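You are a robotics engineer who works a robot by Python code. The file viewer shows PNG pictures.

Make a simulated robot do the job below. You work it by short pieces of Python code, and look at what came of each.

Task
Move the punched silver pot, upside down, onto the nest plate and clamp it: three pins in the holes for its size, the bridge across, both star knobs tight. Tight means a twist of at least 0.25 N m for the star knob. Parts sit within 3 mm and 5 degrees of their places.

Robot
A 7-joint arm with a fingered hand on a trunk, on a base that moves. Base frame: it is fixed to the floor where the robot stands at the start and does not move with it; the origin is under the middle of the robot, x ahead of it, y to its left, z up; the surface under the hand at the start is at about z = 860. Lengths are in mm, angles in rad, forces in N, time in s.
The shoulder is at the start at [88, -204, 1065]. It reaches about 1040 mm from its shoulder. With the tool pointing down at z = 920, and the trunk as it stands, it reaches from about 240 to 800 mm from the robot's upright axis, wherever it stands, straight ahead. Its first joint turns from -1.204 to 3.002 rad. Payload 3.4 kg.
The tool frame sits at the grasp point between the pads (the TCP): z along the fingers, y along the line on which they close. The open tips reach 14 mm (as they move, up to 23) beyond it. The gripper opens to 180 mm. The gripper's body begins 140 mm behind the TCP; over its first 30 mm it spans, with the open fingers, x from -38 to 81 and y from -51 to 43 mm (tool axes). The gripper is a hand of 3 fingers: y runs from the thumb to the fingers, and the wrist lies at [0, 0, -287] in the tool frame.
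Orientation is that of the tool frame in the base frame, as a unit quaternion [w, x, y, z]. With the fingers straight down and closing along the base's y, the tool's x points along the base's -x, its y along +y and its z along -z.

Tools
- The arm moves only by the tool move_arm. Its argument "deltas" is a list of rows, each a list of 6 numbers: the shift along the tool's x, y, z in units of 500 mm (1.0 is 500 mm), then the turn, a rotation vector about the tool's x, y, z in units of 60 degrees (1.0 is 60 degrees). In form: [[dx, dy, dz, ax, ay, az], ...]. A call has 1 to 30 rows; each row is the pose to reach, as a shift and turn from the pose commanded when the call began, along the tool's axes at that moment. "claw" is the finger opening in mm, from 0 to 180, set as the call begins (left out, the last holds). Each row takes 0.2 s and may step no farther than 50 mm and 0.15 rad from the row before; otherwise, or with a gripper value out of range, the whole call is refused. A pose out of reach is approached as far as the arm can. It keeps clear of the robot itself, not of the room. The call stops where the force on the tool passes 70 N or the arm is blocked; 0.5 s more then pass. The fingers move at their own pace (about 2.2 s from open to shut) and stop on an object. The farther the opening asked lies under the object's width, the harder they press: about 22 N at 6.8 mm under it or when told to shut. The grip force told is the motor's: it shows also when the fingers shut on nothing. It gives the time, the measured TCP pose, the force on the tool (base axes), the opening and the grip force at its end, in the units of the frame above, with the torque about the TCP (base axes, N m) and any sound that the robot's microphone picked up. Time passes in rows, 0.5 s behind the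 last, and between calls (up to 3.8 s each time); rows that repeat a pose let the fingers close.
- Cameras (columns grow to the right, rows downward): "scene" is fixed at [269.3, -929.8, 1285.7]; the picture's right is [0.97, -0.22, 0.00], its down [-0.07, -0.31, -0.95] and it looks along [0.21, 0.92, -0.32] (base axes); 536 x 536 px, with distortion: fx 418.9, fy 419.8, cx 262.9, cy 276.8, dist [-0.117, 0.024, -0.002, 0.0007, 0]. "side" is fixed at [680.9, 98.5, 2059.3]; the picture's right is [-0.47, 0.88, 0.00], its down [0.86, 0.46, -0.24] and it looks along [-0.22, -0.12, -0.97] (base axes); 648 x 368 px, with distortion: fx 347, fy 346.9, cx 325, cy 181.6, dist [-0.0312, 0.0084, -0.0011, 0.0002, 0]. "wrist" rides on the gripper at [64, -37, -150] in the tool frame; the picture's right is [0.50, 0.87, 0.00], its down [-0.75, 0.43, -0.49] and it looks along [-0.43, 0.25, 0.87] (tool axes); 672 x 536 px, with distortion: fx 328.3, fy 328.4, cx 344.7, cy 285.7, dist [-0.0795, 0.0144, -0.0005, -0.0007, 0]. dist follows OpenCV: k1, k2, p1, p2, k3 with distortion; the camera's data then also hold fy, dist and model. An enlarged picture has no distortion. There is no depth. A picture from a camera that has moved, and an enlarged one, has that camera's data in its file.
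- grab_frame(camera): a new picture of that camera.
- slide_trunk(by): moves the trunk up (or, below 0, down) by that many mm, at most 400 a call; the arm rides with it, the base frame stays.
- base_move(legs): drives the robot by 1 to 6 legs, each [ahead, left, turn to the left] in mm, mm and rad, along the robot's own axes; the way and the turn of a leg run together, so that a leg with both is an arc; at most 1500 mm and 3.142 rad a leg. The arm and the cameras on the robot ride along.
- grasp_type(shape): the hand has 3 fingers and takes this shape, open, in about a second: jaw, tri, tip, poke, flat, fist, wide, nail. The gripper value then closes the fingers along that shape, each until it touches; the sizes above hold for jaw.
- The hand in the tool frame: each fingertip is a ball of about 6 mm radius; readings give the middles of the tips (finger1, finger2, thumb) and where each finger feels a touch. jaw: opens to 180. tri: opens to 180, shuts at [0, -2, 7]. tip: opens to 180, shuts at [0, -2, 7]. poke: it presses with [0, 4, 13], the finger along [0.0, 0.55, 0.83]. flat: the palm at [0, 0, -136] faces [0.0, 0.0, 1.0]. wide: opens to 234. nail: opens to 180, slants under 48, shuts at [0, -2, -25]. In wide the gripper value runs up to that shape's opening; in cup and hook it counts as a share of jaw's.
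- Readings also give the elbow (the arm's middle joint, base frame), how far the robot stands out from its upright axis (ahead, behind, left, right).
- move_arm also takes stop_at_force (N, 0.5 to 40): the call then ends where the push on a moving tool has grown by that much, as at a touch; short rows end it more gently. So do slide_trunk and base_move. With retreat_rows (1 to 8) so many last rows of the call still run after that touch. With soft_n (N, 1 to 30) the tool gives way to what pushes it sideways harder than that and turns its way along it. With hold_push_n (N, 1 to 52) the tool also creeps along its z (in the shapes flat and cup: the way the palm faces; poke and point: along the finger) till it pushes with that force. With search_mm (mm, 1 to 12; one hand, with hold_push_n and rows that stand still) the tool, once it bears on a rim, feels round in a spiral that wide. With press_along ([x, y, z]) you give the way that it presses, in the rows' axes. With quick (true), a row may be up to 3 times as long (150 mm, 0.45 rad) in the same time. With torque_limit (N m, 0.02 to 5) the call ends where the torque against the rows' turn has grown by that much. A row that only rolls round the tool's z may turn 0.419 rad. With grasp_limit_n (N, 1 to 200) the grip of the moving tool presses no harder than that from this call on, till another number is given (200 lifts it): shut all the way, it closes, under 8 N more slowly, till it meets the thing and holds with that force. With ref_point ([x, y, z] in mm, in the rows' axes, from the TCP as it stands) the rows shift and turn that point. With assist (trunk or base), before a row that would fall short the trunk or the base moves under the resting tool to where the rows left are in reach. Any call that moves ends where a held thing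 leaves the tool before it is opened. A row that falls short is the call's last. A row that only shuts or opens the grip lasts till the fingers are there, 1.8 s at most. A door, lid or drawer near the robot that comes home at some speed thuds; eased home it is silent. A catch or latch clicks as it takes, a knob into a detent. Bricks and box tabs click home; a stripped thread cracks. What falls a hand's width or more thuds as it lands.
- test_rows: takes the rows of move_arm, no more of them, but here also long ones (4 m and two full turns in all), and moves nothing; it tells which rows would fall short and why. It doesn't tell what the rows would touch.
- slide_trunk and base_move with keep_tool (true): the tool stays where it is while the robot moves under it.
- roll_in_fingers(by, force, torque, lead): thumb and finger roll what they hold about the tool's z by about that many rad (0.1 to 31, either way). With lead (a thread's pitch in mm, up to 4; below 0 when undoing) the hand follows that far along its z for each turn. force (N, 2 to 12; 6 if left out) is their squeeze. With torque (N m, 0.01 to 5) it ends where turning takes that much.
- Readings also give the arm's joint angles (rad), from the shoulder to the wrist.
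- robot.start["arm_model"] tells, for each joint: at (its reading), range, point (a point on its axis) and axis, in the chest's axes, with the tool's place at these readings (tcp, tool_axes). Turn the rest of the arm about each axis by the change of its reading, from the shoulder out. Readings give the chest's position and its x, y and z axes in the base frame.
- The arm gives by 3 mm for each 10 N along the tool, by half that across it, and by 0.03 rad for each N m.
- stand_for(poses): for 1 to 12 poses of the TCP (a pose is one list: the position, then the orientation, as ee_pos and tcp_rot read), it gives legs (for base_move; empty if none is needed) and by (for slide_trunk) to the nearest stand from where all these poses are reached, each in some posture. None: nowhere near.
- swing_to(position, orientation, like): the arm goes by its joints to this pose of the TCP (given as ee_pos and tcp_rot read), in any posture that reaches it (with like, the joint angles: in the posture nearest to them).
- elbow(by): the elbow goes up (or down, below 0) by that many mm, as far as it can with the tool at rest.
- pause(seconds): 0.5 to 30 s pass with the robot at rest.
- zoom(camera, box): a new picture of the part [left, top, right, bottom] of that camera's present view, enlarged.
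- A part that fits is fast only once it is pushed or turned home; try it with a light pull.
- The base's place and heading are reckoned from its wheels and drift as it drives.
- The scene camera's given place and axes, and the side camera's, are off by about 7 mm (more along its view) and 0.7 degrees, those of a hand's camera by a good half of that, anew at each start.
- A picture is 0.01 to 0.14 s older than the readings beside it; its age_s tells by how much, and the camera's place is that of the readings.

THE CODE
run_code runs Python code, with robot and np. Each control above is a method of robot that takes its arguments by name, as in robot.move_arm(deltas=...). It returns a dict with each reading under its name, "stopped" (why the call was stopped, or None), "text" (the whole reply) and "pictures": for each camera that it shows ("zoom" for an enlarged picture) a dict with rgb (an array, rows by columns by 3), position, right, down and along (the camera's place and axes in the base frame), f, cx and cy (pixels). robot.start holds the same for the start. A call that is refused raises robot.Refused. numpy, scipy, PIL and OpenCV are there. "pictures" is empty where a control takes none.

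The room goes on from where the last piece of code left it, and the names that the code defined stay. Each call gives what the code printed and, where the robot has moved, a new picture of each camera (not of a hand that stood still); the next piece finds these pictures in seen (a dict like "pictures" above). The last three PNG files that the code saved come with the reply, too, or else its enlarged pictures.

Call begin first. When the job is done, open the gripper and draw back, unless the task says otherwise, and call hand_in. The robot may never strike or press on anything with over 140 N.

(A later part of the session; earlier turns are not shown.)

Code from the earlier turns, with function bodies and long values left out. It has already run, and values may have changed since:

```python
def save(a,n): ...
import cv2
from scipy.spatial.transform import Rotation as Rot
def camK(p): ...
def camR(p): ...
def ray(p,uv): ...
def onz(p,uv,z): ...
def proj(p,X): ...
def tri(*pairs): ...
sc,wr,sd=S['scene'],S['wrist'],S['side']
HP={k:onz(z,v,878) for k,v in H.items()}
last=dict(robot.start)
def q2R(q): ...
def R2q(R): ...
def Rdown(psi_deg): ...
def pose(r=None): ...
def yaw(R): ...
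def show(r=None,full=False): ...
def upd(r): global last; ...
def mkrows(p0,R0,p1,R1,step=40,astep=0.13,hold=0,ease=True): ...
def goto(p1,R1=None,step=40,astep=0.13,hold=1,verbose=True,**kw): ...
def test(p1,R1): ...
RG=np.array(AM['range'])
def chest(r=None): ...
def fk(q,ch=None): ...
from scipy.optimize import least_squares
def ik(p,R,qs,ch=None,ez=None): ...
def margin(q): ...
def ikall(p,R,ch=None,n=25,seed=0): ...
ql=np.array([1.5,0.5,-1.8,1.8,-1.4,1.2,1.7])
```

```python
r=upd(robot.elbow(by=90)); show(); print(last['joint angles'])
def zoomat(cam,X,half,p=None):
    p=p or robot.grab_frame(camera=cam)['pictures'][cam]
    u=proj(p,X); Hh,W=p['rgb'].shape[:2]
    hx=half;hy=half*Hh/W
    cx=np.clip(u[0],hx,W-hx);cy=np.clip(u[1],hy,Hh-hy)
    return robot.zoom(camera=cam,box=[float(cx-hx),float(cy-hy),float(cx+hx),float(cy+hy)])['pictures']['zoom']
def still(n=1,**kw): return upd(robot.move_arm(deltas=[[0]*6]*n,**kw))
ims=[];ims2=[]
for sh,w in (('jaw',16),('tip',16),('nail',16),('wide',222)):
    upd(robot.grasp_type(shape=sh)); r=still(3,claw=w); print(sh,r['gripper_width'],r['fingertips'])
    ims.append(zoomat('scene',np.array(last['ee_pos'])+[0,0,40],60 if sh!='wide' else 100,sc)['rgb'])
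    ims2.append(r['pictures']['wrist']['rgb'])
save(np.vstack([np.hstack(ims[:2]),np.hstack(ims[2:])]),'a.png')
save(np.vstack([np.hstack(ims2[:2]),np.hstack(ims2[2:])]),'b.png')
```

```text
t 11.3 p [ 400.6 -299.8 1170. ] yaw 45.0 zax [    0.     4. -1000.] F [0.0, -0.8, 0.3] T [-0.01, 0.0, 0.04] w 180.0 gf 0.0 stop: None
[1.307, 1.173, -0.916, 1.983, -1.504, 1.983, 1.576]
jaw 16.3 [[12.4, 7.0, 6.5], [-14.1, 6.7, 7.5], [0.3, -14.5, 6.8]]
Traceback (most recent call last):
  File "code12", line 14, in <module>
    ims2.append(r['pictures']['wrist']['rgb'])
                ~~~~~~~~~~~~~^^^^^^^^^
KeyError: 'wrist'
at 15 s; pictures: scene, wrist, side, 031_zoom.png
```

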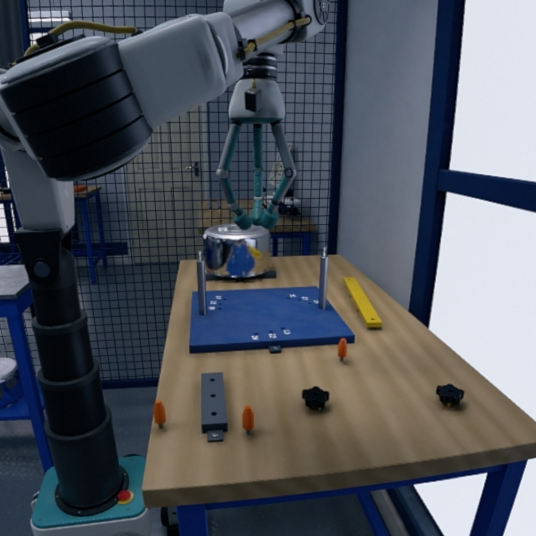

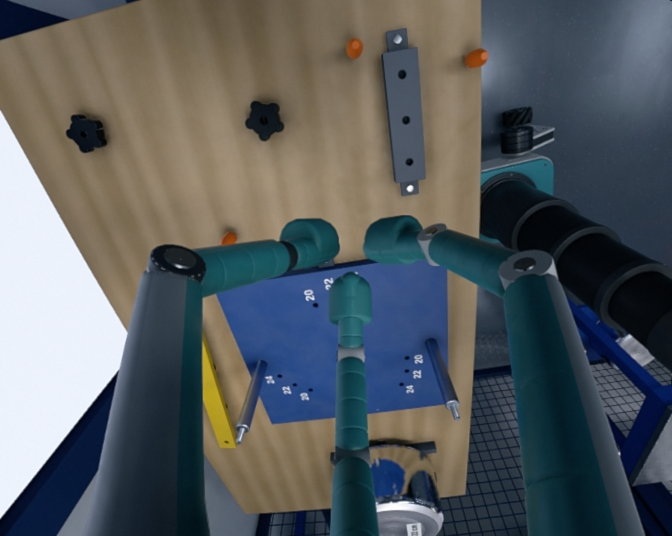

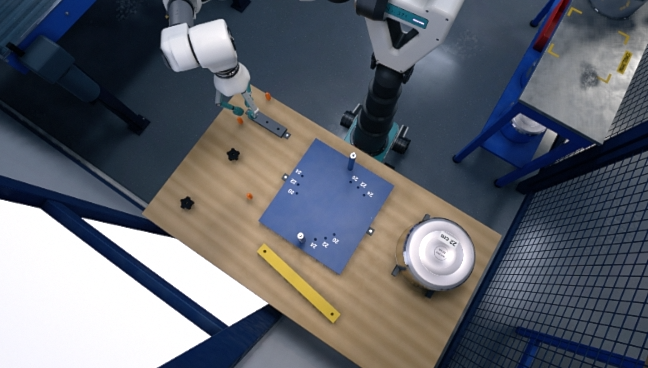

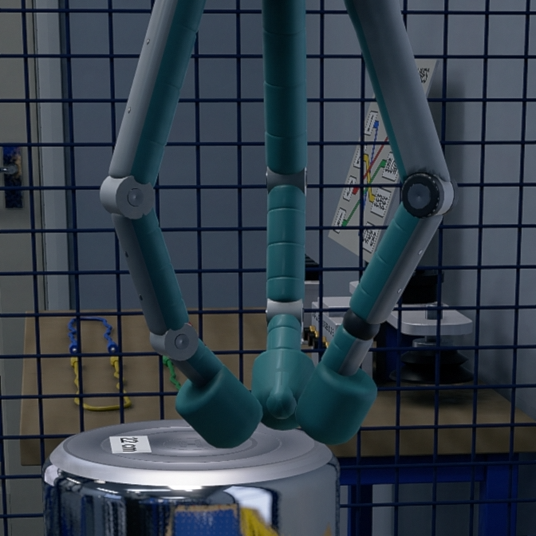

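```python
def grab(c='wrist'): return robot.grab_frame(camera=c)['pictures'][c]
print(last['text'])
ims=[];ims2=[]
for sh,w in (('jaw',45),('tip',16),('nail',16),('wide',222)):
    upd(robot.grasp_type(shape=sh)); r=still(3,claw=w); print(sh,r['gripper_width'],r['fingertips'])
    ims.append(zoomat('scene',np.array(last['ee_pos'])+[0,0,40],60 if sh!='wide' else 100,sc)['rgb'])
    ims2.append(grab()['rgb'])
save(np.vstack([np.hstack(ims[:2]),np.hstack(ims[2:])]),'a.png')
save(np.vstack([np.hstack(ims2[:2]),np.hstack(ims2[2:])]),'b.png')
```

```text
clock: 15.3
ee_pos: [400.1, -299.8, 1169.6]
tcp_rot: [0.001, -0.383, 0.924, 0.002]
wrist_force: [-0.1, -0.7, 0.0]
mean force: [-0.13, -0.04, -0.13]
torque: [0.02, 0.03, 0.03]
gripper_width: 16.3
gripper_force: 0.1
shape: jaw
fingertips: [[12.4, 7.0, 6.5], [-14.1, 6.7, 7.5], [0.3, -14.5, 6.8]]
joint angles: [1.307, 1.175, -0.916, 1.984, -1.504, 1.983, 1.576]
elbow: [192.3, -549.5, 1316.6]
joints allow a turn about the tool's z of: [1.396, -4.538]
trunk travel left (down, up): [-448.0, 94.0]
robot x, y, heading: [-0.6, -0.5, -0.003]
stands out: [503.0, 272.0, 256.0, 635.0]
chest position: [4.7, -9.4, 1341.5]
chest axes: [[1.0, -0.0001, -0.0071], [0.0001, 1.0, 0.0053], [0.0071, -0.0053, 1.0]]
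jaw 45.1 [[25.3, 13.8, 6.8], [-24.9, 13.8, 7.3], [0.7, -29.7, 7.3]]
tip 15.7 [[12.0, 6.7, 7.1], [-12.5, 6.3, 7.3], [0.4, -14.3, 7.9]]
nail 15.6 [[11.7, 7.2, -24.8], [-12.0, 7.3, -24.6], [-0.4, -14.7, -23.6]]
wide 223.1 [[101.0, 58.5, -6.7], [-100.7, 59.0, -7.0], [0.3, -117.3, -6.1]]
at 28 s; pictures: scene, wrist, side, a.png, b.png
```

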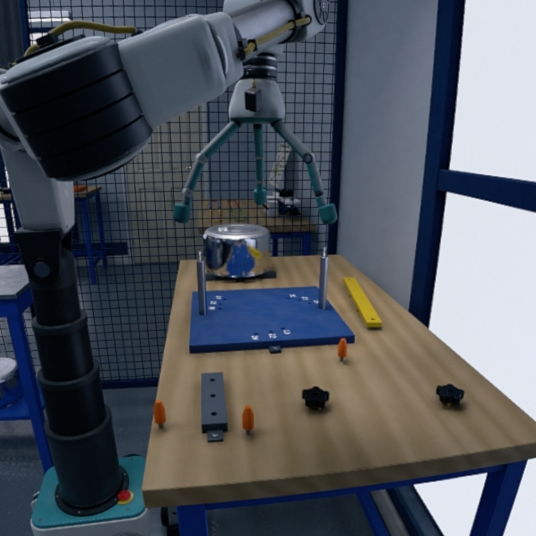

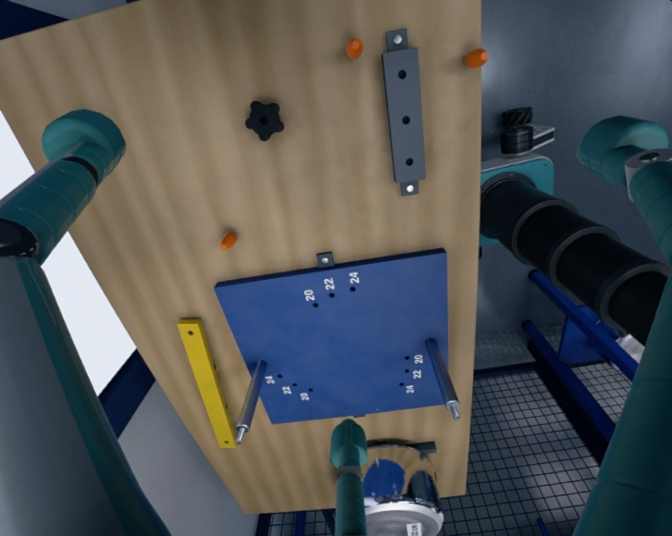

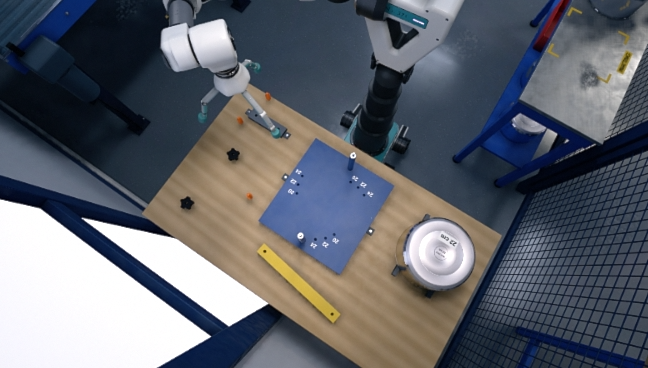

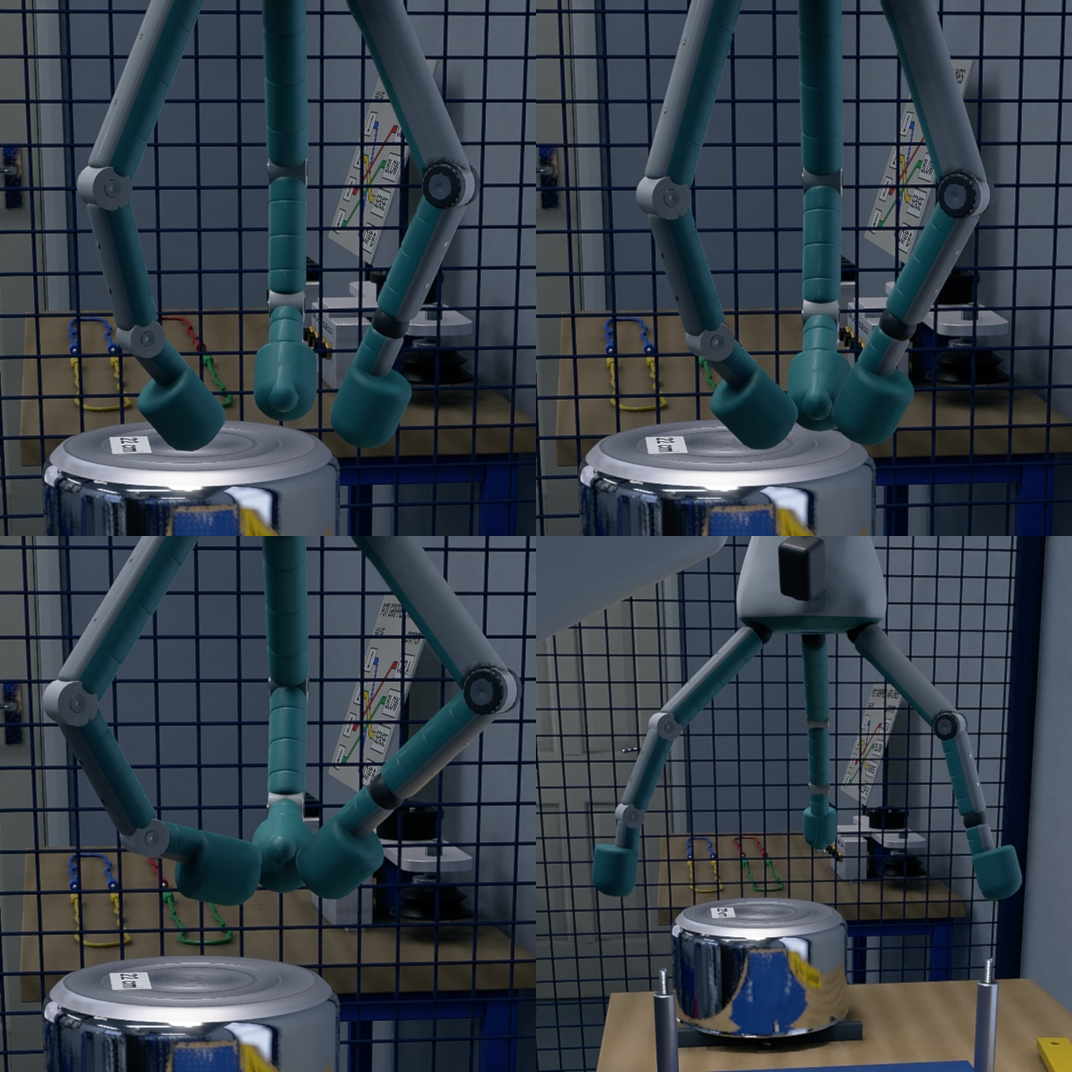

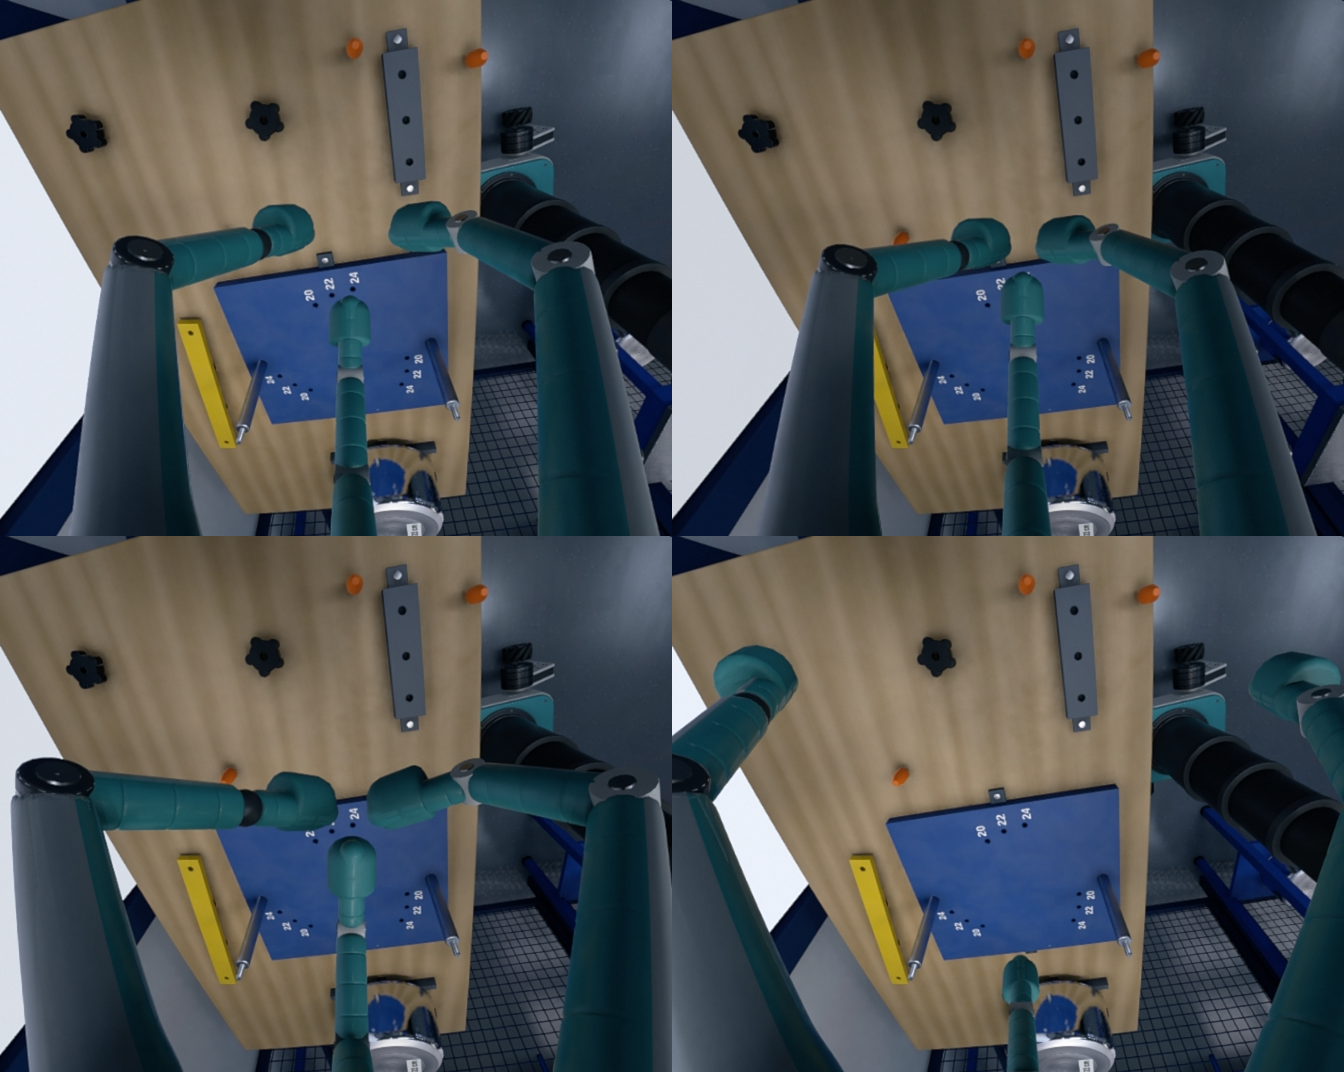

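```python
FEAT={k:v.copy() for k,v in HP.items() if k[0] in 'ABC'}
def inview(p,X,m=12):
    Xc=camR(p)@(np.array(X)-p['position'])
    if Xc[2]<30 or abs(Xc[0]/Xc[2])>1.3 or abs(Xc[1]/Xc[2])>1.1: return False
    u=proj(p,X);Hh,W=p['rgb'].shape[:2]; return m<u[0]<W-m and m<u[1]<Hh-m
VIEWS=[]
def capture(groups,half=56):
    p=grab(); v={'full':p,'pose':pose(),'zooms':{},'q':last['joint angles']}
    for name,X in groups.items():
        if inview(p,X): v['zooms'][name]=zoomat('wrist',X,half,p)
    VIEWS.append(v); return v
G={a:FEAT[a+'22'] for a in 'ABC'}
upd(robot.grasp_type(shape='wide'))
for P,ps in [((470,-150,1085),45),((480,-40,1085),45),((480,-40,1085),0)]:
    goto(P,Rdown(ps),hold=2); print(last['joint angles'],last['elbow'])
    v=capture(G)
save(np.hstack([v['full']['rgb'] for v in VIEWS]),'a.png')
save(np.hstack([z['rgb'] for z in VIEWS[1]['zooms'].values()]),'b.png')
```

```text
t 31.2 p [ 470.6 -151.3 1083.8] yaw 44.9 zax [    0.     0. -1000.] F [-0.4, 0.6, 0.6] T [0.02, 0.0, -0.01] w 233.7 gf 0.1 stop: None
[1.386, 0.796, -1.25, 1.827, -1.658, 1.785, 1.787] [308.7, -454.1, 1299.9]
t 32.7 p [ 478.5  -39.8 1084.6] yaw 44.9 zax [    0.     0. -1000.] F [0.2, 0.7, -0.2] T [0.01, 0.01, -0.01] w 233.7 gf 0.2 stop: None
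[1.468, 0.524, -1.351, 1.71, -1.644, 1.751, 1.955] [369.4, -367.7, 1315.2]
t 34.5 p [ 481.6  -39.1 1086.7] yaw 0.2 zax [   -6.    -4. -1000.] F [1.0, -0.7, -0.1] T [0.02, -0.01, -0.01] w 233.7 gf 0.1 stop: None
[1.452, 0.518, -1.328, 1.698, -1.656, 1.77, 2.724] [368.9, -368.0, 1311.0]
at 35 s; pictures: scene, wrist, side
```

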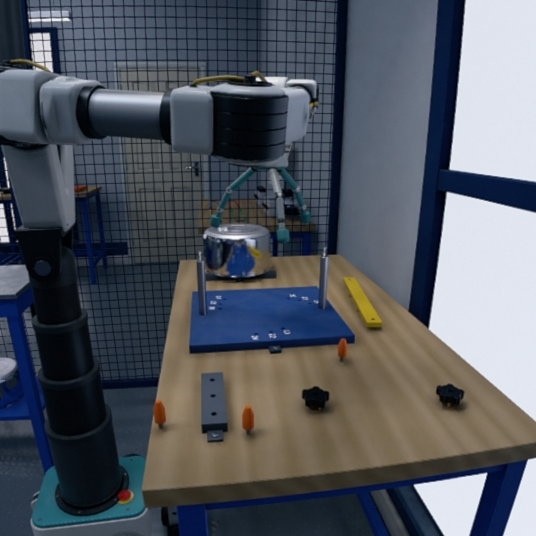

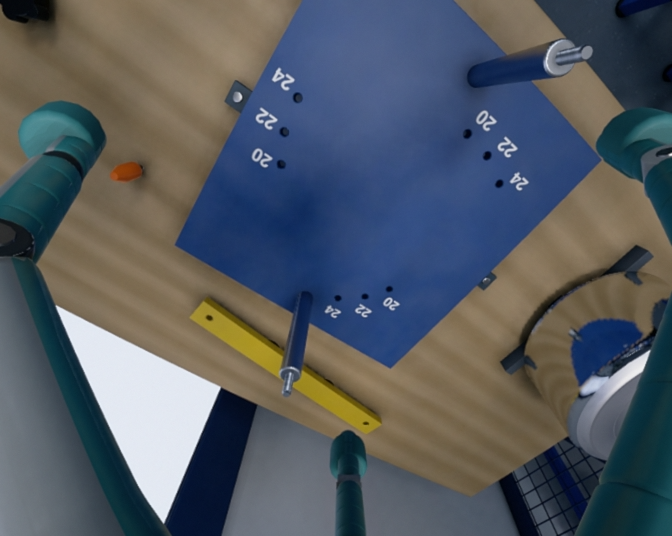

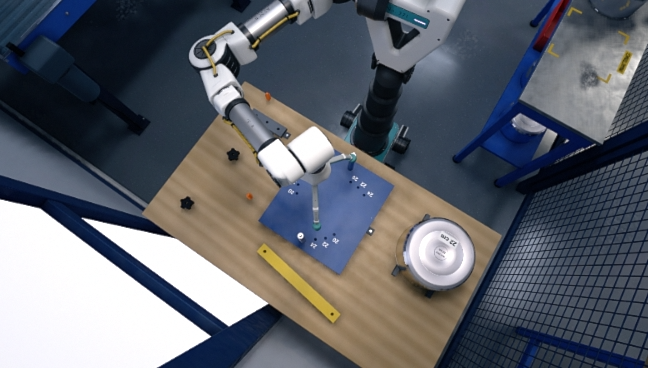

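```python
upd(robot.grasp_type(shape='jaw'))
def Rt(ps,tx=0,ty=0): return Rot.from_rotvec(np.radians([tx,ty,0])).as_matrix()@Rdown(ps)
for P,ps,tx,ty in [((480,-20,1090),90,0,0),((480,0,1090),135,0,0),((480,20,1090),180,0,0),((480,20,1090),230,0,0),((480,30,1110),170,15,0),((500,0,1110),130,0,-15),((450,0,1110),90,0,12),((480,-50,1110),60,20,0)]:
    goto(P,Rt(ps,tx,ty),hold=3); print(last['joint angles'],last['elbow'])
    v=capture(G)
```

```text
t 38.7 p [ 478.5  -19.7 1090.9] yaw 89.7 zax [    4.    -4. -1000.] F [0.5, -0.5, 0.7] T [0.01, 0.0, 0.0] w 179.4 gf 0.1 stop: None
[1.484, 0.478, -1.361, 1.686, -1.642, 1.751, 1.199] [379.2, -353.3, 1321.0]
t 40.9 p [ 480.7   -0.2 1088.3] yaw 135.0 zax [    2.     6. -1000.] F [0.7, 0.3, 0.8] T [0.02, -0.02, 0.01] w 179.4 gf 0.0 stop: None
[1.494, 0.436, -1.377, 1.655, -1.637, 1.733, 0.419] [382.0, -338.2, 1321.0]
t 42.9 p [ 479.6   19.2 1090.1] yaw -179.9 zax [   -0.     2. -1000.] F [0.2, 0.7, 0.0] T [0.01, 0.04, 0.01] w 179.4 gf 0.0 stop: None
[1.508, 0.384, -1.393, 1.62, -1.628, 1.728, -0.347] [388.6, -318.3, 1325.5]
t 45.0 p [ 481.4   21.  1089.1] yaw -130.0 zax [   -4.     0. -1000.] F [0.4, 0.4, 0.1] T [0.03, 0.02, 0.02] w 179.4 gf 0.0 stop: None
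[1.517, 0.384, -1.405, 1.618, -1.618, 1.717, -1.218] [388.4, -318.9, 1329.0]
t 47.5 p [ 479.4   29.3 1112.8] yaw 169.7 zax [   4.  256. -967.] F [-0.3, -0.9, -0.5] T [0.03, 0.0, 0.0] w 179.4 gf 0.1 stop: None
[1.438, 0.525, -1.285, 1.714, -1.566, 1.564, -0.225] [368.0, -367.6, 1307.1]
t 49.5 p [ 499.8   -0.4 1108.5] yaw 131.0 zax [ 261.    1. -965.] F [0.2, 1.1, -0.3] T [-0.02, -0.01, 0.02] w 179.4 gf 0.1 stop: None
[1.545, 0.464, -1.384, 1.829, -1.815, 1.686, 0.627] [381.6, -347.3, 1343.4]
t 51.8 p [ 450.1   -0.1 1110.9] yaw 90.0 zax [-212.   -4. -977.] F [-0.3, 0.8, 0.1] T [-0.01, 0.01, 0.03] w 179.4 gf 0.1 stop: None
[1.466, 0.391, -1.328, 1.543, -1.485, 1.859, 1.175] [384.1, -323.4, 1312.3]
t 53.8 p [ 480.   -49.7 1109.2] yaw 61.9 zax [  -3.  346. -938.] F [-0.4, -0.3, 0.3] T [-0.01, 0.0, 0.01] w 179.4 gf 0.1 stop: None
[1.363, 0.771, -1.237, 1.796, -1.489, 1.491, 1.518] [315.9, -447.7, 1296.0]
at 54 s; pictures: scene, wrist, side, 102_zoom.png, 105_zoom.png, 106_zoom.png
```

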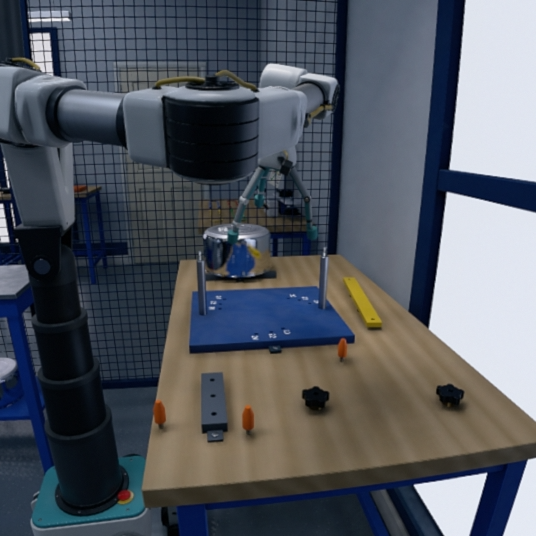

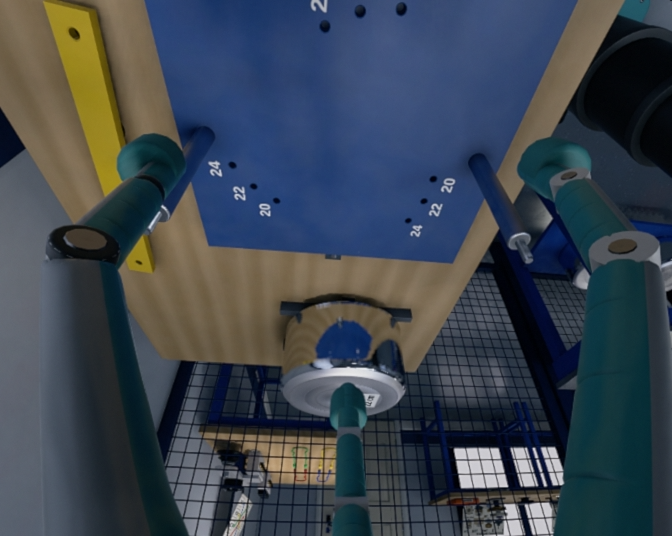

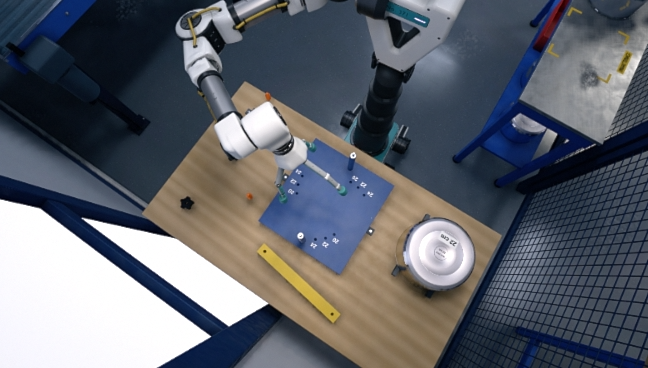

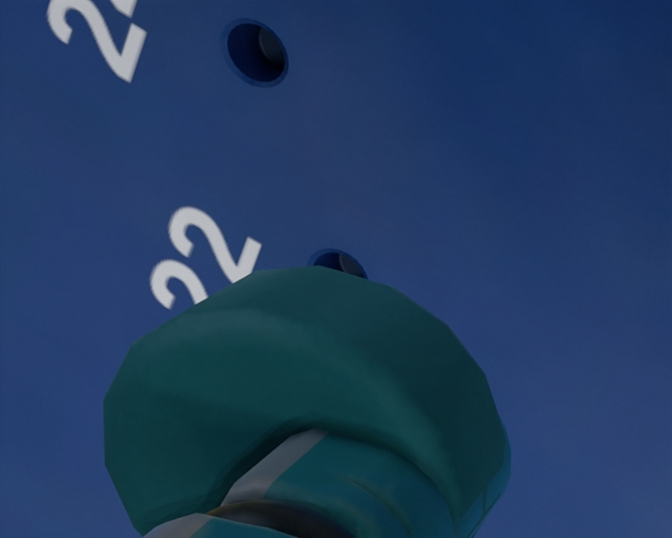

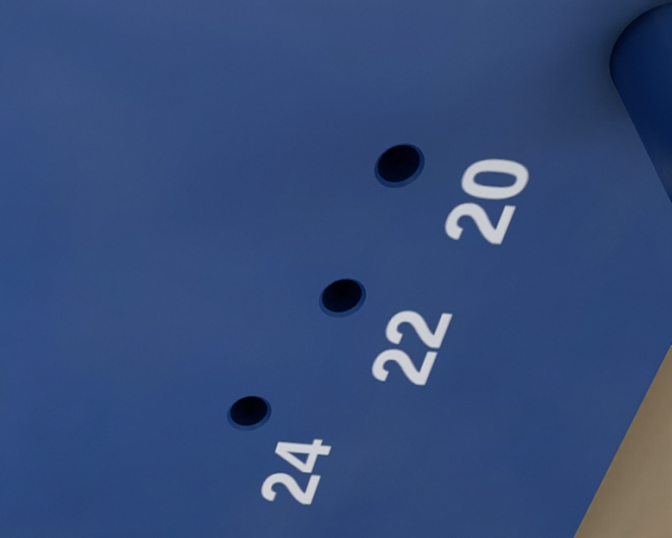

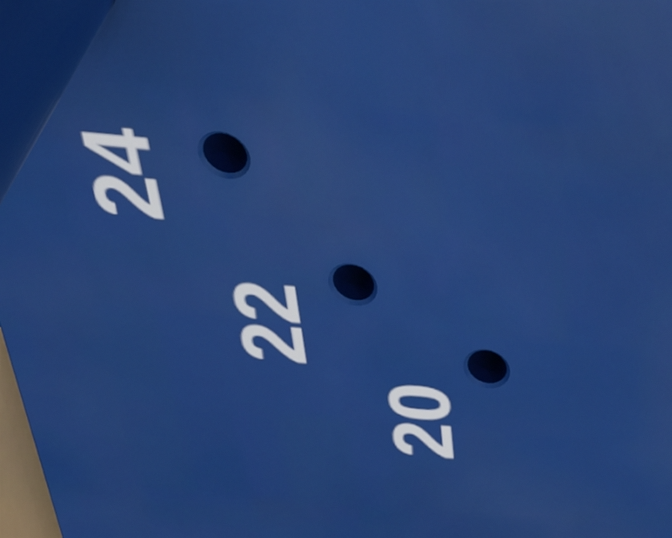

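```python
def darkblobs(z,amin=300,amax=9000):
    im=z['rgb'].astype(np.float32); b=cv2.GaussianBlur(im[...,2],(0,0),1.0)
    bg=cv2.medianBlur(im[...,2].astype(np.uint8),151).astype(np.float32)
    m=(b<0.68*bg).astype(np.uint8)
    cs,_=cv2.findContours(m,cv2.RETR_EXTERNAL,cv2.CHAIN_APPROX_NONE); out=[]
    for c in cs:
        h=cv2.convexHull(c);a=cv2.contourArea(c)
        if amin<a<amax and len(c)>20:
            x,y,w,hh=cv2.boundingRect(c)
            if x<2 or y<2 or x+w>m.shape[1]-2 or y+hh>m.shape[0]-2: continue
            e=cv2.fitEllipse(c); ea=np.pi*e[1][0]*e[1][1]/4
            if abs(a/ea-1)<0.025 and a/cv2.contourArea(h)>0.95: out.append((np.array(e[0]),e[1]))
    return out
OBS=[]
for i,v in enumerate(VIEWS):
    for g,z in v['zooms'].items():
        for uv,ax in darkblobs(z):
            X=onz(z,uv,877); k=min(FEAT,key=lambda k:np.linalg.norm(FEAT[k]-X))
            if np.linalg.norm(FEAT[k]-X)<12:
                OBS.append((i,k,z,uv))
                d=camR(z)[2]@(X-z['position'])
                if k[1:]=='22': print(i,k,X,'dia~',round(max(ax)*d/z['f'],2))
print(len(OBS))
# nominal mount
for v in VIEWS[:4]:
    p,R=v['pose'];f=v['full']; print(R.T@(f['position']-p),(camR(f)@R).round(4).tolist())
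```

```text
0 A22 [ 467.49 -118.3   877.  ] dia~ 8.63
0 B22 [379.66  74.59 877.  ] dia~ 9.01
0 C22 [590.65  54.5  877.  ] dia~ 8.6
1 A22 [ 466.71 -117.35  877.  ] dia~ 10.18
1 B22 [378.68  75.84 877.  ] dia~ 9.17
1 C22 [590.24  55.74 877.  ] dia~ 8.66
2 A22 [ 467.22 -116.27  877.  ] dia~ 9.66
2 B22 [379.42  76.7  877.  ] dia~ 10.04
2 C22 [590.85  56.59 877.  ] dia~ 8.59
3 A22 [ 465.78 -120.09  877.  ] dia~ 10.18
3 B22 [377.45  73.44 877.  ] dia~ 8.88
3 C22 [589.1   52.82 877.  ] dia~ 9.48
4 A22 [ 467.58 -122.99  877.  ] dia~ 9.67
4 B22 [379.42  69.69 877.  ] dia~ 8.92
4 C22 [590.25  49.08 877.  ] dia~ 10.37
5 A22 [ 470.43 -121.53  877.  ] dia~ 8.95
5 B22 [382.2   71.55 877.  ] dia~ 9.47
5 C22 [593.68  50.99 877.  ] dia~ 10.83
6 A22 [ 471.93 -120.36  877.  ] dia~ 8.54
6 B22 [383.69  73.06 877.  ] dia~ 10.13
6 C22 [595.15  52.75 877.  ] dia~ 10.09
7 A22 [ 470.27 -122.34  877.  ] dia~ 9.54
7 B22 [382.    69.97 877.  ] dia~ 9.07
7 C22 [592.75  49.66 877.  ] dia~ 10.36
8 A22 [ 467.26 -121.23  877.  ] dia~ 9.31
8 B22 [378.94  71.61 877.  ] dia~ 9.05
8 C22 [589.96  51.19 877.  ] dia~ 9.11
9 A22 [ 467.85 -120.03  877.  ] dia~ 11.02
9 B22 [379.96  73.29 877.  ] dia~ 8.84
10 B22 [376.92  74.63 877.  ] dia~ 9.09
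10 C22 [588.51  54.1  877.  ] dia~ 9.14
94
[  63.73  -37.56 -149.1 ] [[0.5012, 0.8654, -0.0026], [-0.7554, 0.436, -0.4891], [-0.4222, 0.2471, 0.8722]]
[  64.44  -36.43 -151.2 ] [[0.5009, 0.8655, -0.002], [-0.7541, 0.4353, -0.4918], [-0.4248, 0.2479, 0.8707]]
[  65.95  -36.24 -149.86] [[0.4999, 0.866, -0.0006], [-0.7534, 0.4345, -0.4936], [-0.4271, 0.2472, 0.8698]]
[  63.23  -36.89 -149.18] [[0.4999, 0.8662, -0.0015], [-0.7531, 0.4338, -0.4947], [-0.4278, 0.2484, 0.8691]]
at 54 s; pictures: none, as the robot has not moved
```

```python
names=sorted(FEAT)
def corr(p,x):
    # x: rotvec(3) and shift(3) in camera axes
    R=camR(p).T; U,_,Vt=np.linalg.svd(R);R=U@Vt
    R2=R@Rot.from_rotvec(x[:3]).as_matrix(); q=dict(p)
    q['position']=np.array(p['position'])+R@x[3:6]; q['right'],q['down'],q['along']=R2.T; return q
def pp(p,X):
    Xc=camR(p)@(X-p['position']); return np.array([Xc[0]/Xc[2]*p['f']+p['cx'],Xc[1]/Xc[2]*p['f']+p['cy']]),Xc[2]
def res(x):
    out=[]
    for i,k,z,uv in OBS:
        j=names.index(k);X=np.array([x[7+2*j],x[8+2*j],x[6]])
        u,d=pp(corr(z,x),X); out+=list((u-uv)*d/z['f'])
    return np.array(out)
x0=np.r_[np.zeros(6),877,np.concatenate([FEAT[k][:2] for k in names])]
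s=least_squares(res,x0,loss='soft_l1',f_scale=0.5,x_scale=np.r_[[.003]*3,np.ones(22)])
print(np.degrees(s.x[:3]),s.x[3:7]); e=res(s.x).reshape(-1,2); print('rms',np.sqrt((e**2).mean()))
for i in range(len(VIEWS)):
    m=[j for j,o in enumerate(OBS) if o[0]==i]; print(i,e[m].mean(0),e[m].std(0))
for j,k in enumerate(names): print(k,s.x[7+2*j:9+2*j])
J=s.jac; print('sd',np.sqrt(np.diag(np.linalg.inv(J.T@J)))[:9]*0.5*np.r_[[57.3]*3,np.ones(6)])
r=robot.grab_frame(camera='wrist'); print(r.keys(), r['text'])
for i in range(3):
    r=upd(robot.pause(seconds=0.5)); f=grab(); p,R=pose(); print(p,last['tcp_rot'],f['position'],R.T@(f['position']-p),f['along'].round(4).tolist())
```

```text
[-0.05  0.23 -0.25] [ -4.24  -2.25   2.07 873.61]
rms 0.5871902939136034
0 [0.6  0.21] [0.12 0.05]
1 [ 0.3  -0.54] [0.11 0.1 ]
2 [-0.12  0.85] [0.07 0.32]
3 [-0.31 -0.43] [0.07 0.16]
4 [-1.47 -0.16] [0.33 0.21]
5 [0.23 0.28] [0.11 0.09]
6 [ 0.26 -0.2 ] [0.06 0.12]
7 [-0.35  0.42] [0.1  0.12]
8 [-0.05  0.06] [0.07 0.06]
9 [1.37 0.09] [0.13 0.18]
10 [-0.56 -0.88] [0.06 0.05]
A20 [ 500.23 -107.97]
A22 [ 469.95 -119.24]
A24 [ 435.17 -121.78]
B20 [375.19  41.86]
B22 [380.5   73.81]
B24 [395.72 105.21]
C20 [567.28  75.14]
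C22 [592.19  54.55]
C24 [611.76  25.66]
sd [0.11 0.12 0.08 0.91 0.83 0.54 0.74 0.27 0.26]
dict_keys(['stopped', 'text', 'taken', 'pictures']) taken
[ 480.1  -49.9 1109.1] [0.087, -0.495, 0.851, 0.153] [ 479.2 -170.8 1225. ] [  64.35  -35.03 -150.61] [-0.005, 0.7639, -0.6453]
[ 480.1  -50.  1109.1] [0.087, -0.495, 0.851, 0.153] [ 479.2 -170.9 1224.9] [  64.38  -35.05 -150.51] [-0.005, 0.7639, -0.6453]
[ 480.1  -49.9 1109.1] [0.087, -0.495, 0.851, 0.153] [ 479.2 -170.9 1225. ] [  64.44  -35.08 -150.64] [-0.005, 0.7639, -0.6453]
at 55 s; pictures: scene, wrist, side
```

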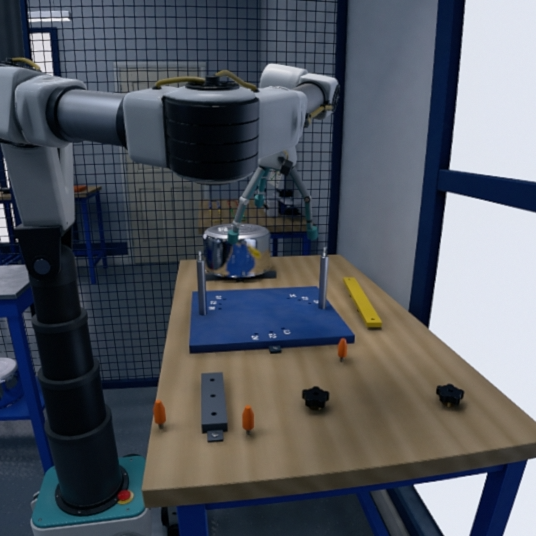

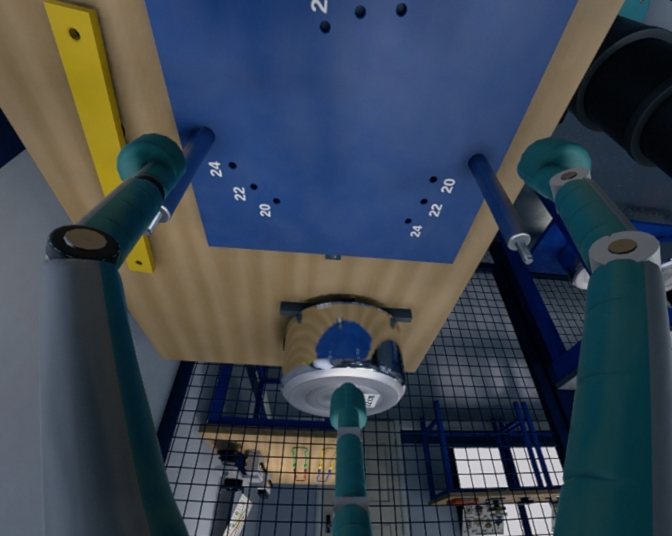

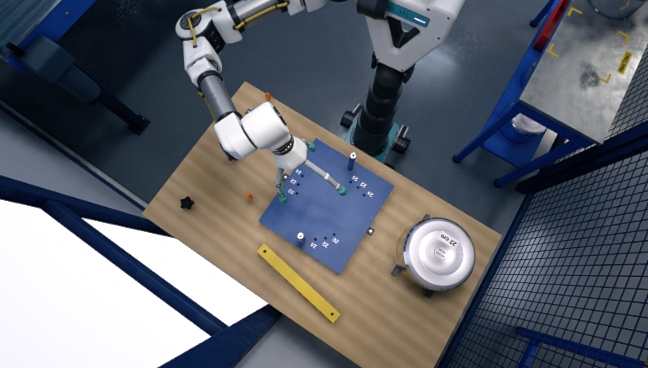

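```python
def ortho(R):
    U,_,Vt=np.linalg.svd(R); return U@Vt
# nominal mount (tool frame)
Rs=[v['pose'][1].T@camR(v['full']).T for v in VIEWS]; RM=ortho(np.mean(Rs,0)); 
print(RM.T.round(4).tolist(), np.mean([v['pose'][1].T@(v['full']['position']-v['pose'][0]) for v in VIEWS],0))
TM=np.array([64.,-37,-150])
def tool_from_cam(f):
    R=ortho(camR(f).T)@RM.T; return np.array(f['position'])-R@TM,R
HX=np.array([[*s.x[7+2*j:9+2*j],s.x[6]] for j in range(9)])
XC=s.x[:6].copy()
def pnp(i):
    ob=[o for o in OBS if o[0]==i]
    def r(x):
        out=[]
        for _,k,z,uv in ob:
            u,d=pp(corr(corr(z,XC),x),HX[names.index(k)]); out+=list((u-uv)*d/z['f'])
        return out
    ss=least_squares(r,np.zeros(6),x_scale=[.003]*3+[1]*3); return ss.x,np.sqrt(np.mean(ss.fun**2)),len(ob)
for i,v in enumerate(VIEWS):
    x,e,n=pnp(i); f=corr(v['full'],x); pt,Rtt=tool_from_cam(f); pc,Rc=tool_from_cam(v['full']); pr,Rr=v['pose']
    print(i,n,round(e,2),'cam-true',pc-pt,Rot.from_matrix(Rc@Rtt.T).as_rotvec()*1000,' read-true',pr-pt,Rot.from_matrix(Rr@Rtt.T).as_rotvec()*1000)
```

```text
[[0.5002, 0.8659, -0.0006], [-0.7537, 0.435, -0.4926], [-0.4263, 0.2468, 0.8703]] [  63.77  -37.13 -150.14]
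0 9 0.02 cam-true [ 0.   -0.81 -1.15] [ 3.52 -1.93 -0.83]  read-true [-0.05 -0.13  0.03] [ 6.79 -4.9  -2.01]
1 9 0.02 cam-true [-0.49 -0.42  0.05] [ 3.54 -3.84 -0.68]  read-true [ 0.53 -0.45 -1.09] [ 4.02 -5.46 -1.55]
2 9 0.03 cam-true [-2.41 -0.97 -0.29] [ 2.91 -7.06 -1.26]  read-true [-0.61 -1.8  -0.24] [ 2.32 -6.15 -1.01]
3 9 0.03 cam-true [-0.25 -0.99  0.22] [ 4.9   0.95 -0.75]  read-true [ 0.12 -2.03  0.86] [ 3.22 -1.02 -0.42]
4 9 0.04 cam-true [ 0.43 -1.52 -1.16] [ 0.83  4.98 -0.28]  read-true [ 1.28 -1.61 -1.32] [ 3.17  4.09 -3.39]
5 9 0.05 cam-true [ 0.65 -0.01  0.06] [ 1.5   2.17 -0.94]  read-true [ 0.18 -2.19 -0.57] [1.37 0.47 0.46]
6 9 0.06 cam-true [-0.54  0.39  0.23] [-2.04 -1.03  0.3 ]  read-true [ 0.9  -0.65 -1.56] [-4.18 -0.63 -0.12]
7 9 0.06 cam-true [ 1.25 -0.49 -0.52] [1.35 3.32 0.48]  read-true [ 1.04 -1.07  0.35] [1.01 3.02 1.47]
8 9 0.03 cam-true [ 0.84 -0.29 -0.25] [0.95 3.27 0.14]  read-true [ 1.44 -1.86 -0.31] [-0.6   2.42  1.79]
9 7 0.01 cam-true [ 0.67 -0.59 -0.75] [ 4.93 -1.94 -1.87]  read-true [ 0.31 -3.44 -0.49] [ 2.89  0.98 -2.14]
10 6 0.01 cam-true [-0.55 -0.35  0.02] [ 4.35 -0.2   0.39]  read-true [ 1.13 -0.82 -0.85] [3.85 0.64 2.07]
at 55 s; pictures: none, as the robot has not moved
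```

```python
n0=len(VIEWS)
goto((480,0,1075),Rdown(20),hold=3); capture(G); print(last['joint angles'])
for k in range(6):
    rows=[[0,0,0,0,0,-(j+1)/3*40/60] for j in range(3)]; rows+=[rows[-1]]*3
    upd(robot.move_arm(deltas=rows)); capture(G); print(last['joint angles'],last['ee_pos'])
def addobs(i):
    v=VIEWS[i]
    for g,z in v['zooms'].items():
        for uv,ax in darkblobs(z):
            X=onz(corr(z,XC),uv,HX[0,2]); j=np.argmin(np.linalg.norm(HX-X,axis=1))
            if np.linalg.norm(HX[j]-X)<8: OBS.append((i,names[j],z,uv))
CP=[]
for i in range(n0,len(VIEWS)):
    addobs(i); x,e,n=pnp(i); f=corr(corr(VIEWS[i]['full'],XC),x); CP.append((np.array(f['position']),camR(f).T)); print(i,n,e)
save(VIEWS[-1]['full']['rgb'][::4,::4],'a.png')
```

```text
t 57.5 p [ 479.7    0.6 1075.3] yaw 19.6 zax [    3.    -6. -1000.] F [0.5, -0.1, -1.0] T [0.0, 0.03, -0.01] w 179.4 gf 0.0 stop: None
[1.489, 0.435, -1.419, 1.66, -1.648, 1.696, 2.442]
[1.496, 0.436, -1.428, 1.656, -1.637, 1.686, 1.742] [478.7, 1.8, 1075.7]
[1.504, 0.438, -1.438, 1.66, -1.634, 1.681, 1.044] [480.4, -0.1, 1076.4]
[1.51, 0.436, -1.449, 1.655, -1.628, 1.674, 0.346] [480.0, 0.5, 1074.4]
[1.517, 0.438, -1.454, 1.655, -1.621, 1.667, -0.354] [480.8, 1.0, 1076.7]
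[1.52, 0.44, -1.459, 1.655, -1.616, 1.662, -1.054] [480.4, 0.9, 1076.4]
[1.525, 0.44, -1.468, 1.655, -1.613, 1.656, -1.752] [480.8, 1.0, 1076.3]
11 9 0.03472535022780596
12 9 0.03963859765974148
13 9 0.05071286307043636
14 9 0.061833995499502296
15 9 0.05122349931413279
16 8 0.04602417667864251
17 9 0.037762916334614115
at 65 s; pictures: scene, wrist, side, a.png
```

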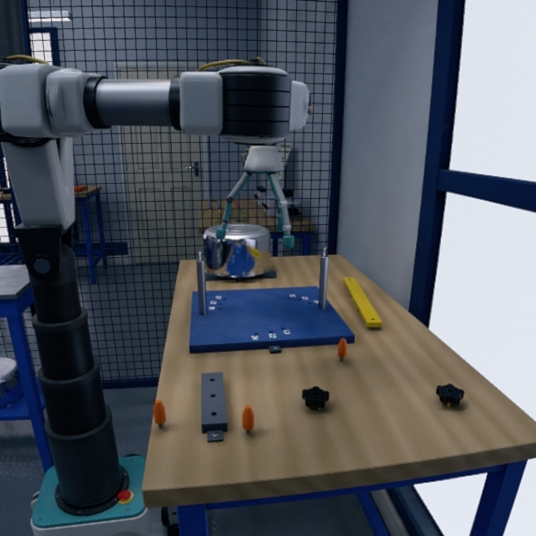

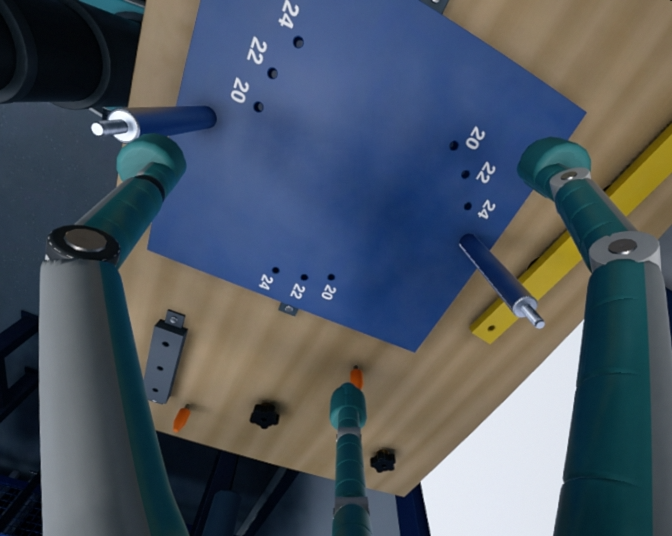

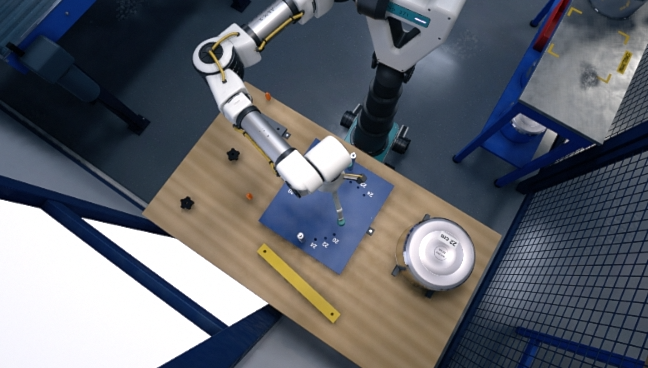

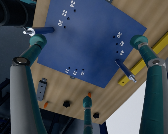

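```python
# current estimate of TCP and axes in (true) camera frame
Rc=Rot.from_rotvec(XC[:3]).as_matrix()
Rct=RM@Rc; Tct=TM+RM@XC[3:]   # true camera in tool frame
print('cam in tool',Tct)
def tools(Rct,Tct): 
    return [(C-Rw@Rct.T@Tct,Rw@Rct.T) for C,Rw in CP]
for p,R in tools(Rct,Tct): print(p,R[:,2]*1000,yaw(R))
def f(x):
    T=tools(Rot.from_rotvec([x[0],x[1],0]).as_matrix()@Rct,Rot.from_rotvec([x[0],x[1],0]).as_matrix()@Tct+[x[2],x[3],0])
    P=np.array([t[0] for t in T]);Z=np.array([t[1][:,2] for t in T])
    return np.r_[(P-P.mean(0)).ravel(),300*(Z-Z.mean(0)).ravel()]
ss=least_squares(f,np.zeros(4),x_scale=[.003,.003,1,1]); print(ss.x[:2]*1000,ss.x[2:])
Rx=Rot.from_rotvec([*ss.x[:2],0]).as_matrix(); Rct2=Rx@Rct; Tct2=Rx@Tct+[*ss.x[2:],0]
for p,R in tools(Rct2,Tct2): print(p,R[:,2]*1000,yaw(R))
print(Tct2)
for i in range(n0,len(VIEWS)):
    pc,Rc_=tool_from_cam(VIEWS[i]['full']); print('camrep',pc,Rc_[:,2]*1000,yaw(Rc_))
print(HX, HX[[1,4,7]].mean(0)); c0=HX.mean(0); print(np.linalg.norm(HX-c0,axis=1), np.degrees(np.arctan2(*(HX-c0)[:,1::-1].T)))
```

```text
cam in tool [  62.69  -41.14 -147.08]
[ 479.93    3.71 1074.99] [  -2.62   -8.64 -999.96] 19.54394225293458
[ 479.55    3.8  1075.64] [  -1.71   -2.66 -999.99] 59.68897781174566
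[ 479.09    2.96 1075.5 ] [   4.69   -4.98 -999.98] 99.76125181141013
[ 479.2     2.49 1074.73] [   3.45   -4.31 -999.98] 139.63224696212004
[ 479.43    1.97 1075.73] [   3.17    2.03 -999.99] 179.63484093115528
[ 480.15    1.89 1075.11] [  -2.17    5.04 -999.98] -140.3108580675387
[ 481.14    2.09 1075.47] [  -2.98    3.74 -999.99] -100.28950125240053
[3.45 3.91] [-0.45  0.9 ]
[ 479.81    2.71 1074.99] [  -0.09   -4.07 -999.99] 19.543269083952627
[ 480.1     2.95 1075.63] [  -2.72    2.46 -999.99] 59.68873929862455
[ 480.06    2.67 1075.5 ] [    0.62    -1.71 -1000.  ] 99.76051023925403
[ 480.13    2.89 1074.73] [  -1.77   -4.41 -999.99] 139.63156151800268
[ 479.89    2.87 1075.73] [   -0.77    -1.4  -1000.  ] 179.63460389040327
[ 479.92    2.88 1075.11] [   -2.97    -0.12 -1000.  ] -140.3107777390287
[ 480.33    2.7  1075.46] [   -0.28    -0.73 -1000.  ] -100.28973625195461
[  61.66  -39.73 -147.47]
camrep [ 477.36    1.6  1074.42] [   3.19   -4.15 -999.99] 19.593715128704062
camrep [ 478.42    3.02 1074.9 ] [   2.89   -1.34 -999.99] 59.744076869014684
camrep [ 479.66    1.56 1075.74] [   4.29   -1.02 -999.99] 99.62578982233077
camrep [ 481.14    1.7  1074.01] [    2.34    -1.65 -1000.  ] 139.56275592370454
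camrep [ 480.41    3.08 1075.61] [   -0.01     2.5  -1000.  ] 179.55270213916984
camrep [ 479.94    2.66 1075.12] [  -2.67    2.16 -999.99] -140.2643039422007
camrep [ 480.7     2.31 1075.23] [   -0.74     0.76 -1000.  ] -100.34126082834666
[[ 500.23 -107.97  873.61]
 [ 469.95 -119.24  873.61]
 [ 435.17 -121.78  873.61]
 [ 375.19   41.86  873.61]
 [ 380.5    73.81  873.61]
 [ 395.72  105.21  873.61]
 [ 567.28   75.14  873.61]
 [ 592.19   54.55  873.61]
 [ 611.76   25.66  873.61]] [480.88   3.04 873.61]
[112.67 122.76 132.92 112.61 122.83 133.02 112.53 122.65 132.82] [ -80.12  -95.11 -110.12  159.82  144.81  129.81   39.85   24.84    9.81]
at 65 s; pictures: none, as the robot has not moved
```

```python
for P,ps in [((480,200,1090),230),((480,200,1090),140),((480,150,1090),60),((480,-100,1090),60),((480,-300,1090),60),((480,-170,940),60)]:
    if P[2]<1000: goto((480,-200,1000),Rdown(ps))
    goto(P,Rdown(ps),hold=3); v=capture(G); addobs(len(VIEWS)-1)
    if P[1]==150: potv=v['full']; zp=zoomat('wrist',(479,382,950),150); save(zp['rgb'],'a.png')
    print(len([o for o in OBS if o[0]==len(VIEWS)-1]), last['joint angles'])
```

```text
t 67.3 p [ 479.4  199.7 1087.3] yaw -129.9 zax [   -2.    -1. -1000.] F [0.4, -0.1, -0.2] T [0.01, -0.01, 0.01] w 179.4 gf 0.0 stop: None
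8 [1.559, -0.068, -1.471, 1.206, -1.628, 1.662, -1.175]
t 70.6 p [ 479.1  200.9 1089.7] yaw 139.8 zax [    0.    -0. -1000.] F [0.3, -0.1, 0.5] T [-0.01, -0.01, -0.01] w 179.4 gf 0.1 stop: None
8 [1.553, -0.066, -1.456, 1.206, -1.635, 1.672, 0.401]
t 73.5 p [ 480.5  149.2 1091.5] yaw 60.1 zax [    2.     1. -1000.] F [-1.1, -0.2, 0.0] T [-0.01, -0.01, 0.02] w 179.4 gf 0.0 stop: None
6 [1.536, 0.065, -1.435, 1.351, -1.642, 1.691, 1.799]
t 76.1 p [ 481.8  -99.9 1090.9] yaw 59.8 zax [    0.    -4. -1000.] F [-0.1, 0.6, -0.7] T [0.01, 0.01, -0.01] w 179.4 gf 0.1 stop: None
9 [1.503, 0.679, -1.395, 1.763, -1.609, 1.714, 1.602]
t 78.7 p [ 479.5 -301.5 1089.4] yaw 60.4 zax [    2.     1. -1000.] F [-0.2, 0.5, -0.2] T [0.0, 0.0, 0.01] w 179.4 gf 0.0 stop: None
9 [1.456, 1.117, -1.337, 1.778, -1.602, 1.703, 1.169]
t 80.1 p [ 478.2 -199.8 1001.8] yaw 59.8 zax [    1.     3. -1000.] F [-0.2, -0.7, -0.3] T [-0.02, 0.0, 0.04] w 179.4 gf 0.1 stop: None
t 81.2 p [ 482.4 -172.1  937.8] yaw 59.7 zax [   -3.    -6. -1000.] F [0.2, -0.7, 0.5] T [0.02, -0.04, 0.03] w 179.4 gf 0.2 stop: None
8 [1.253, 0.827, -1.459, 1.742, -1.812, 1.492, 1.442]
at 81 s; pictures: scene, wrist, side, a.png
```

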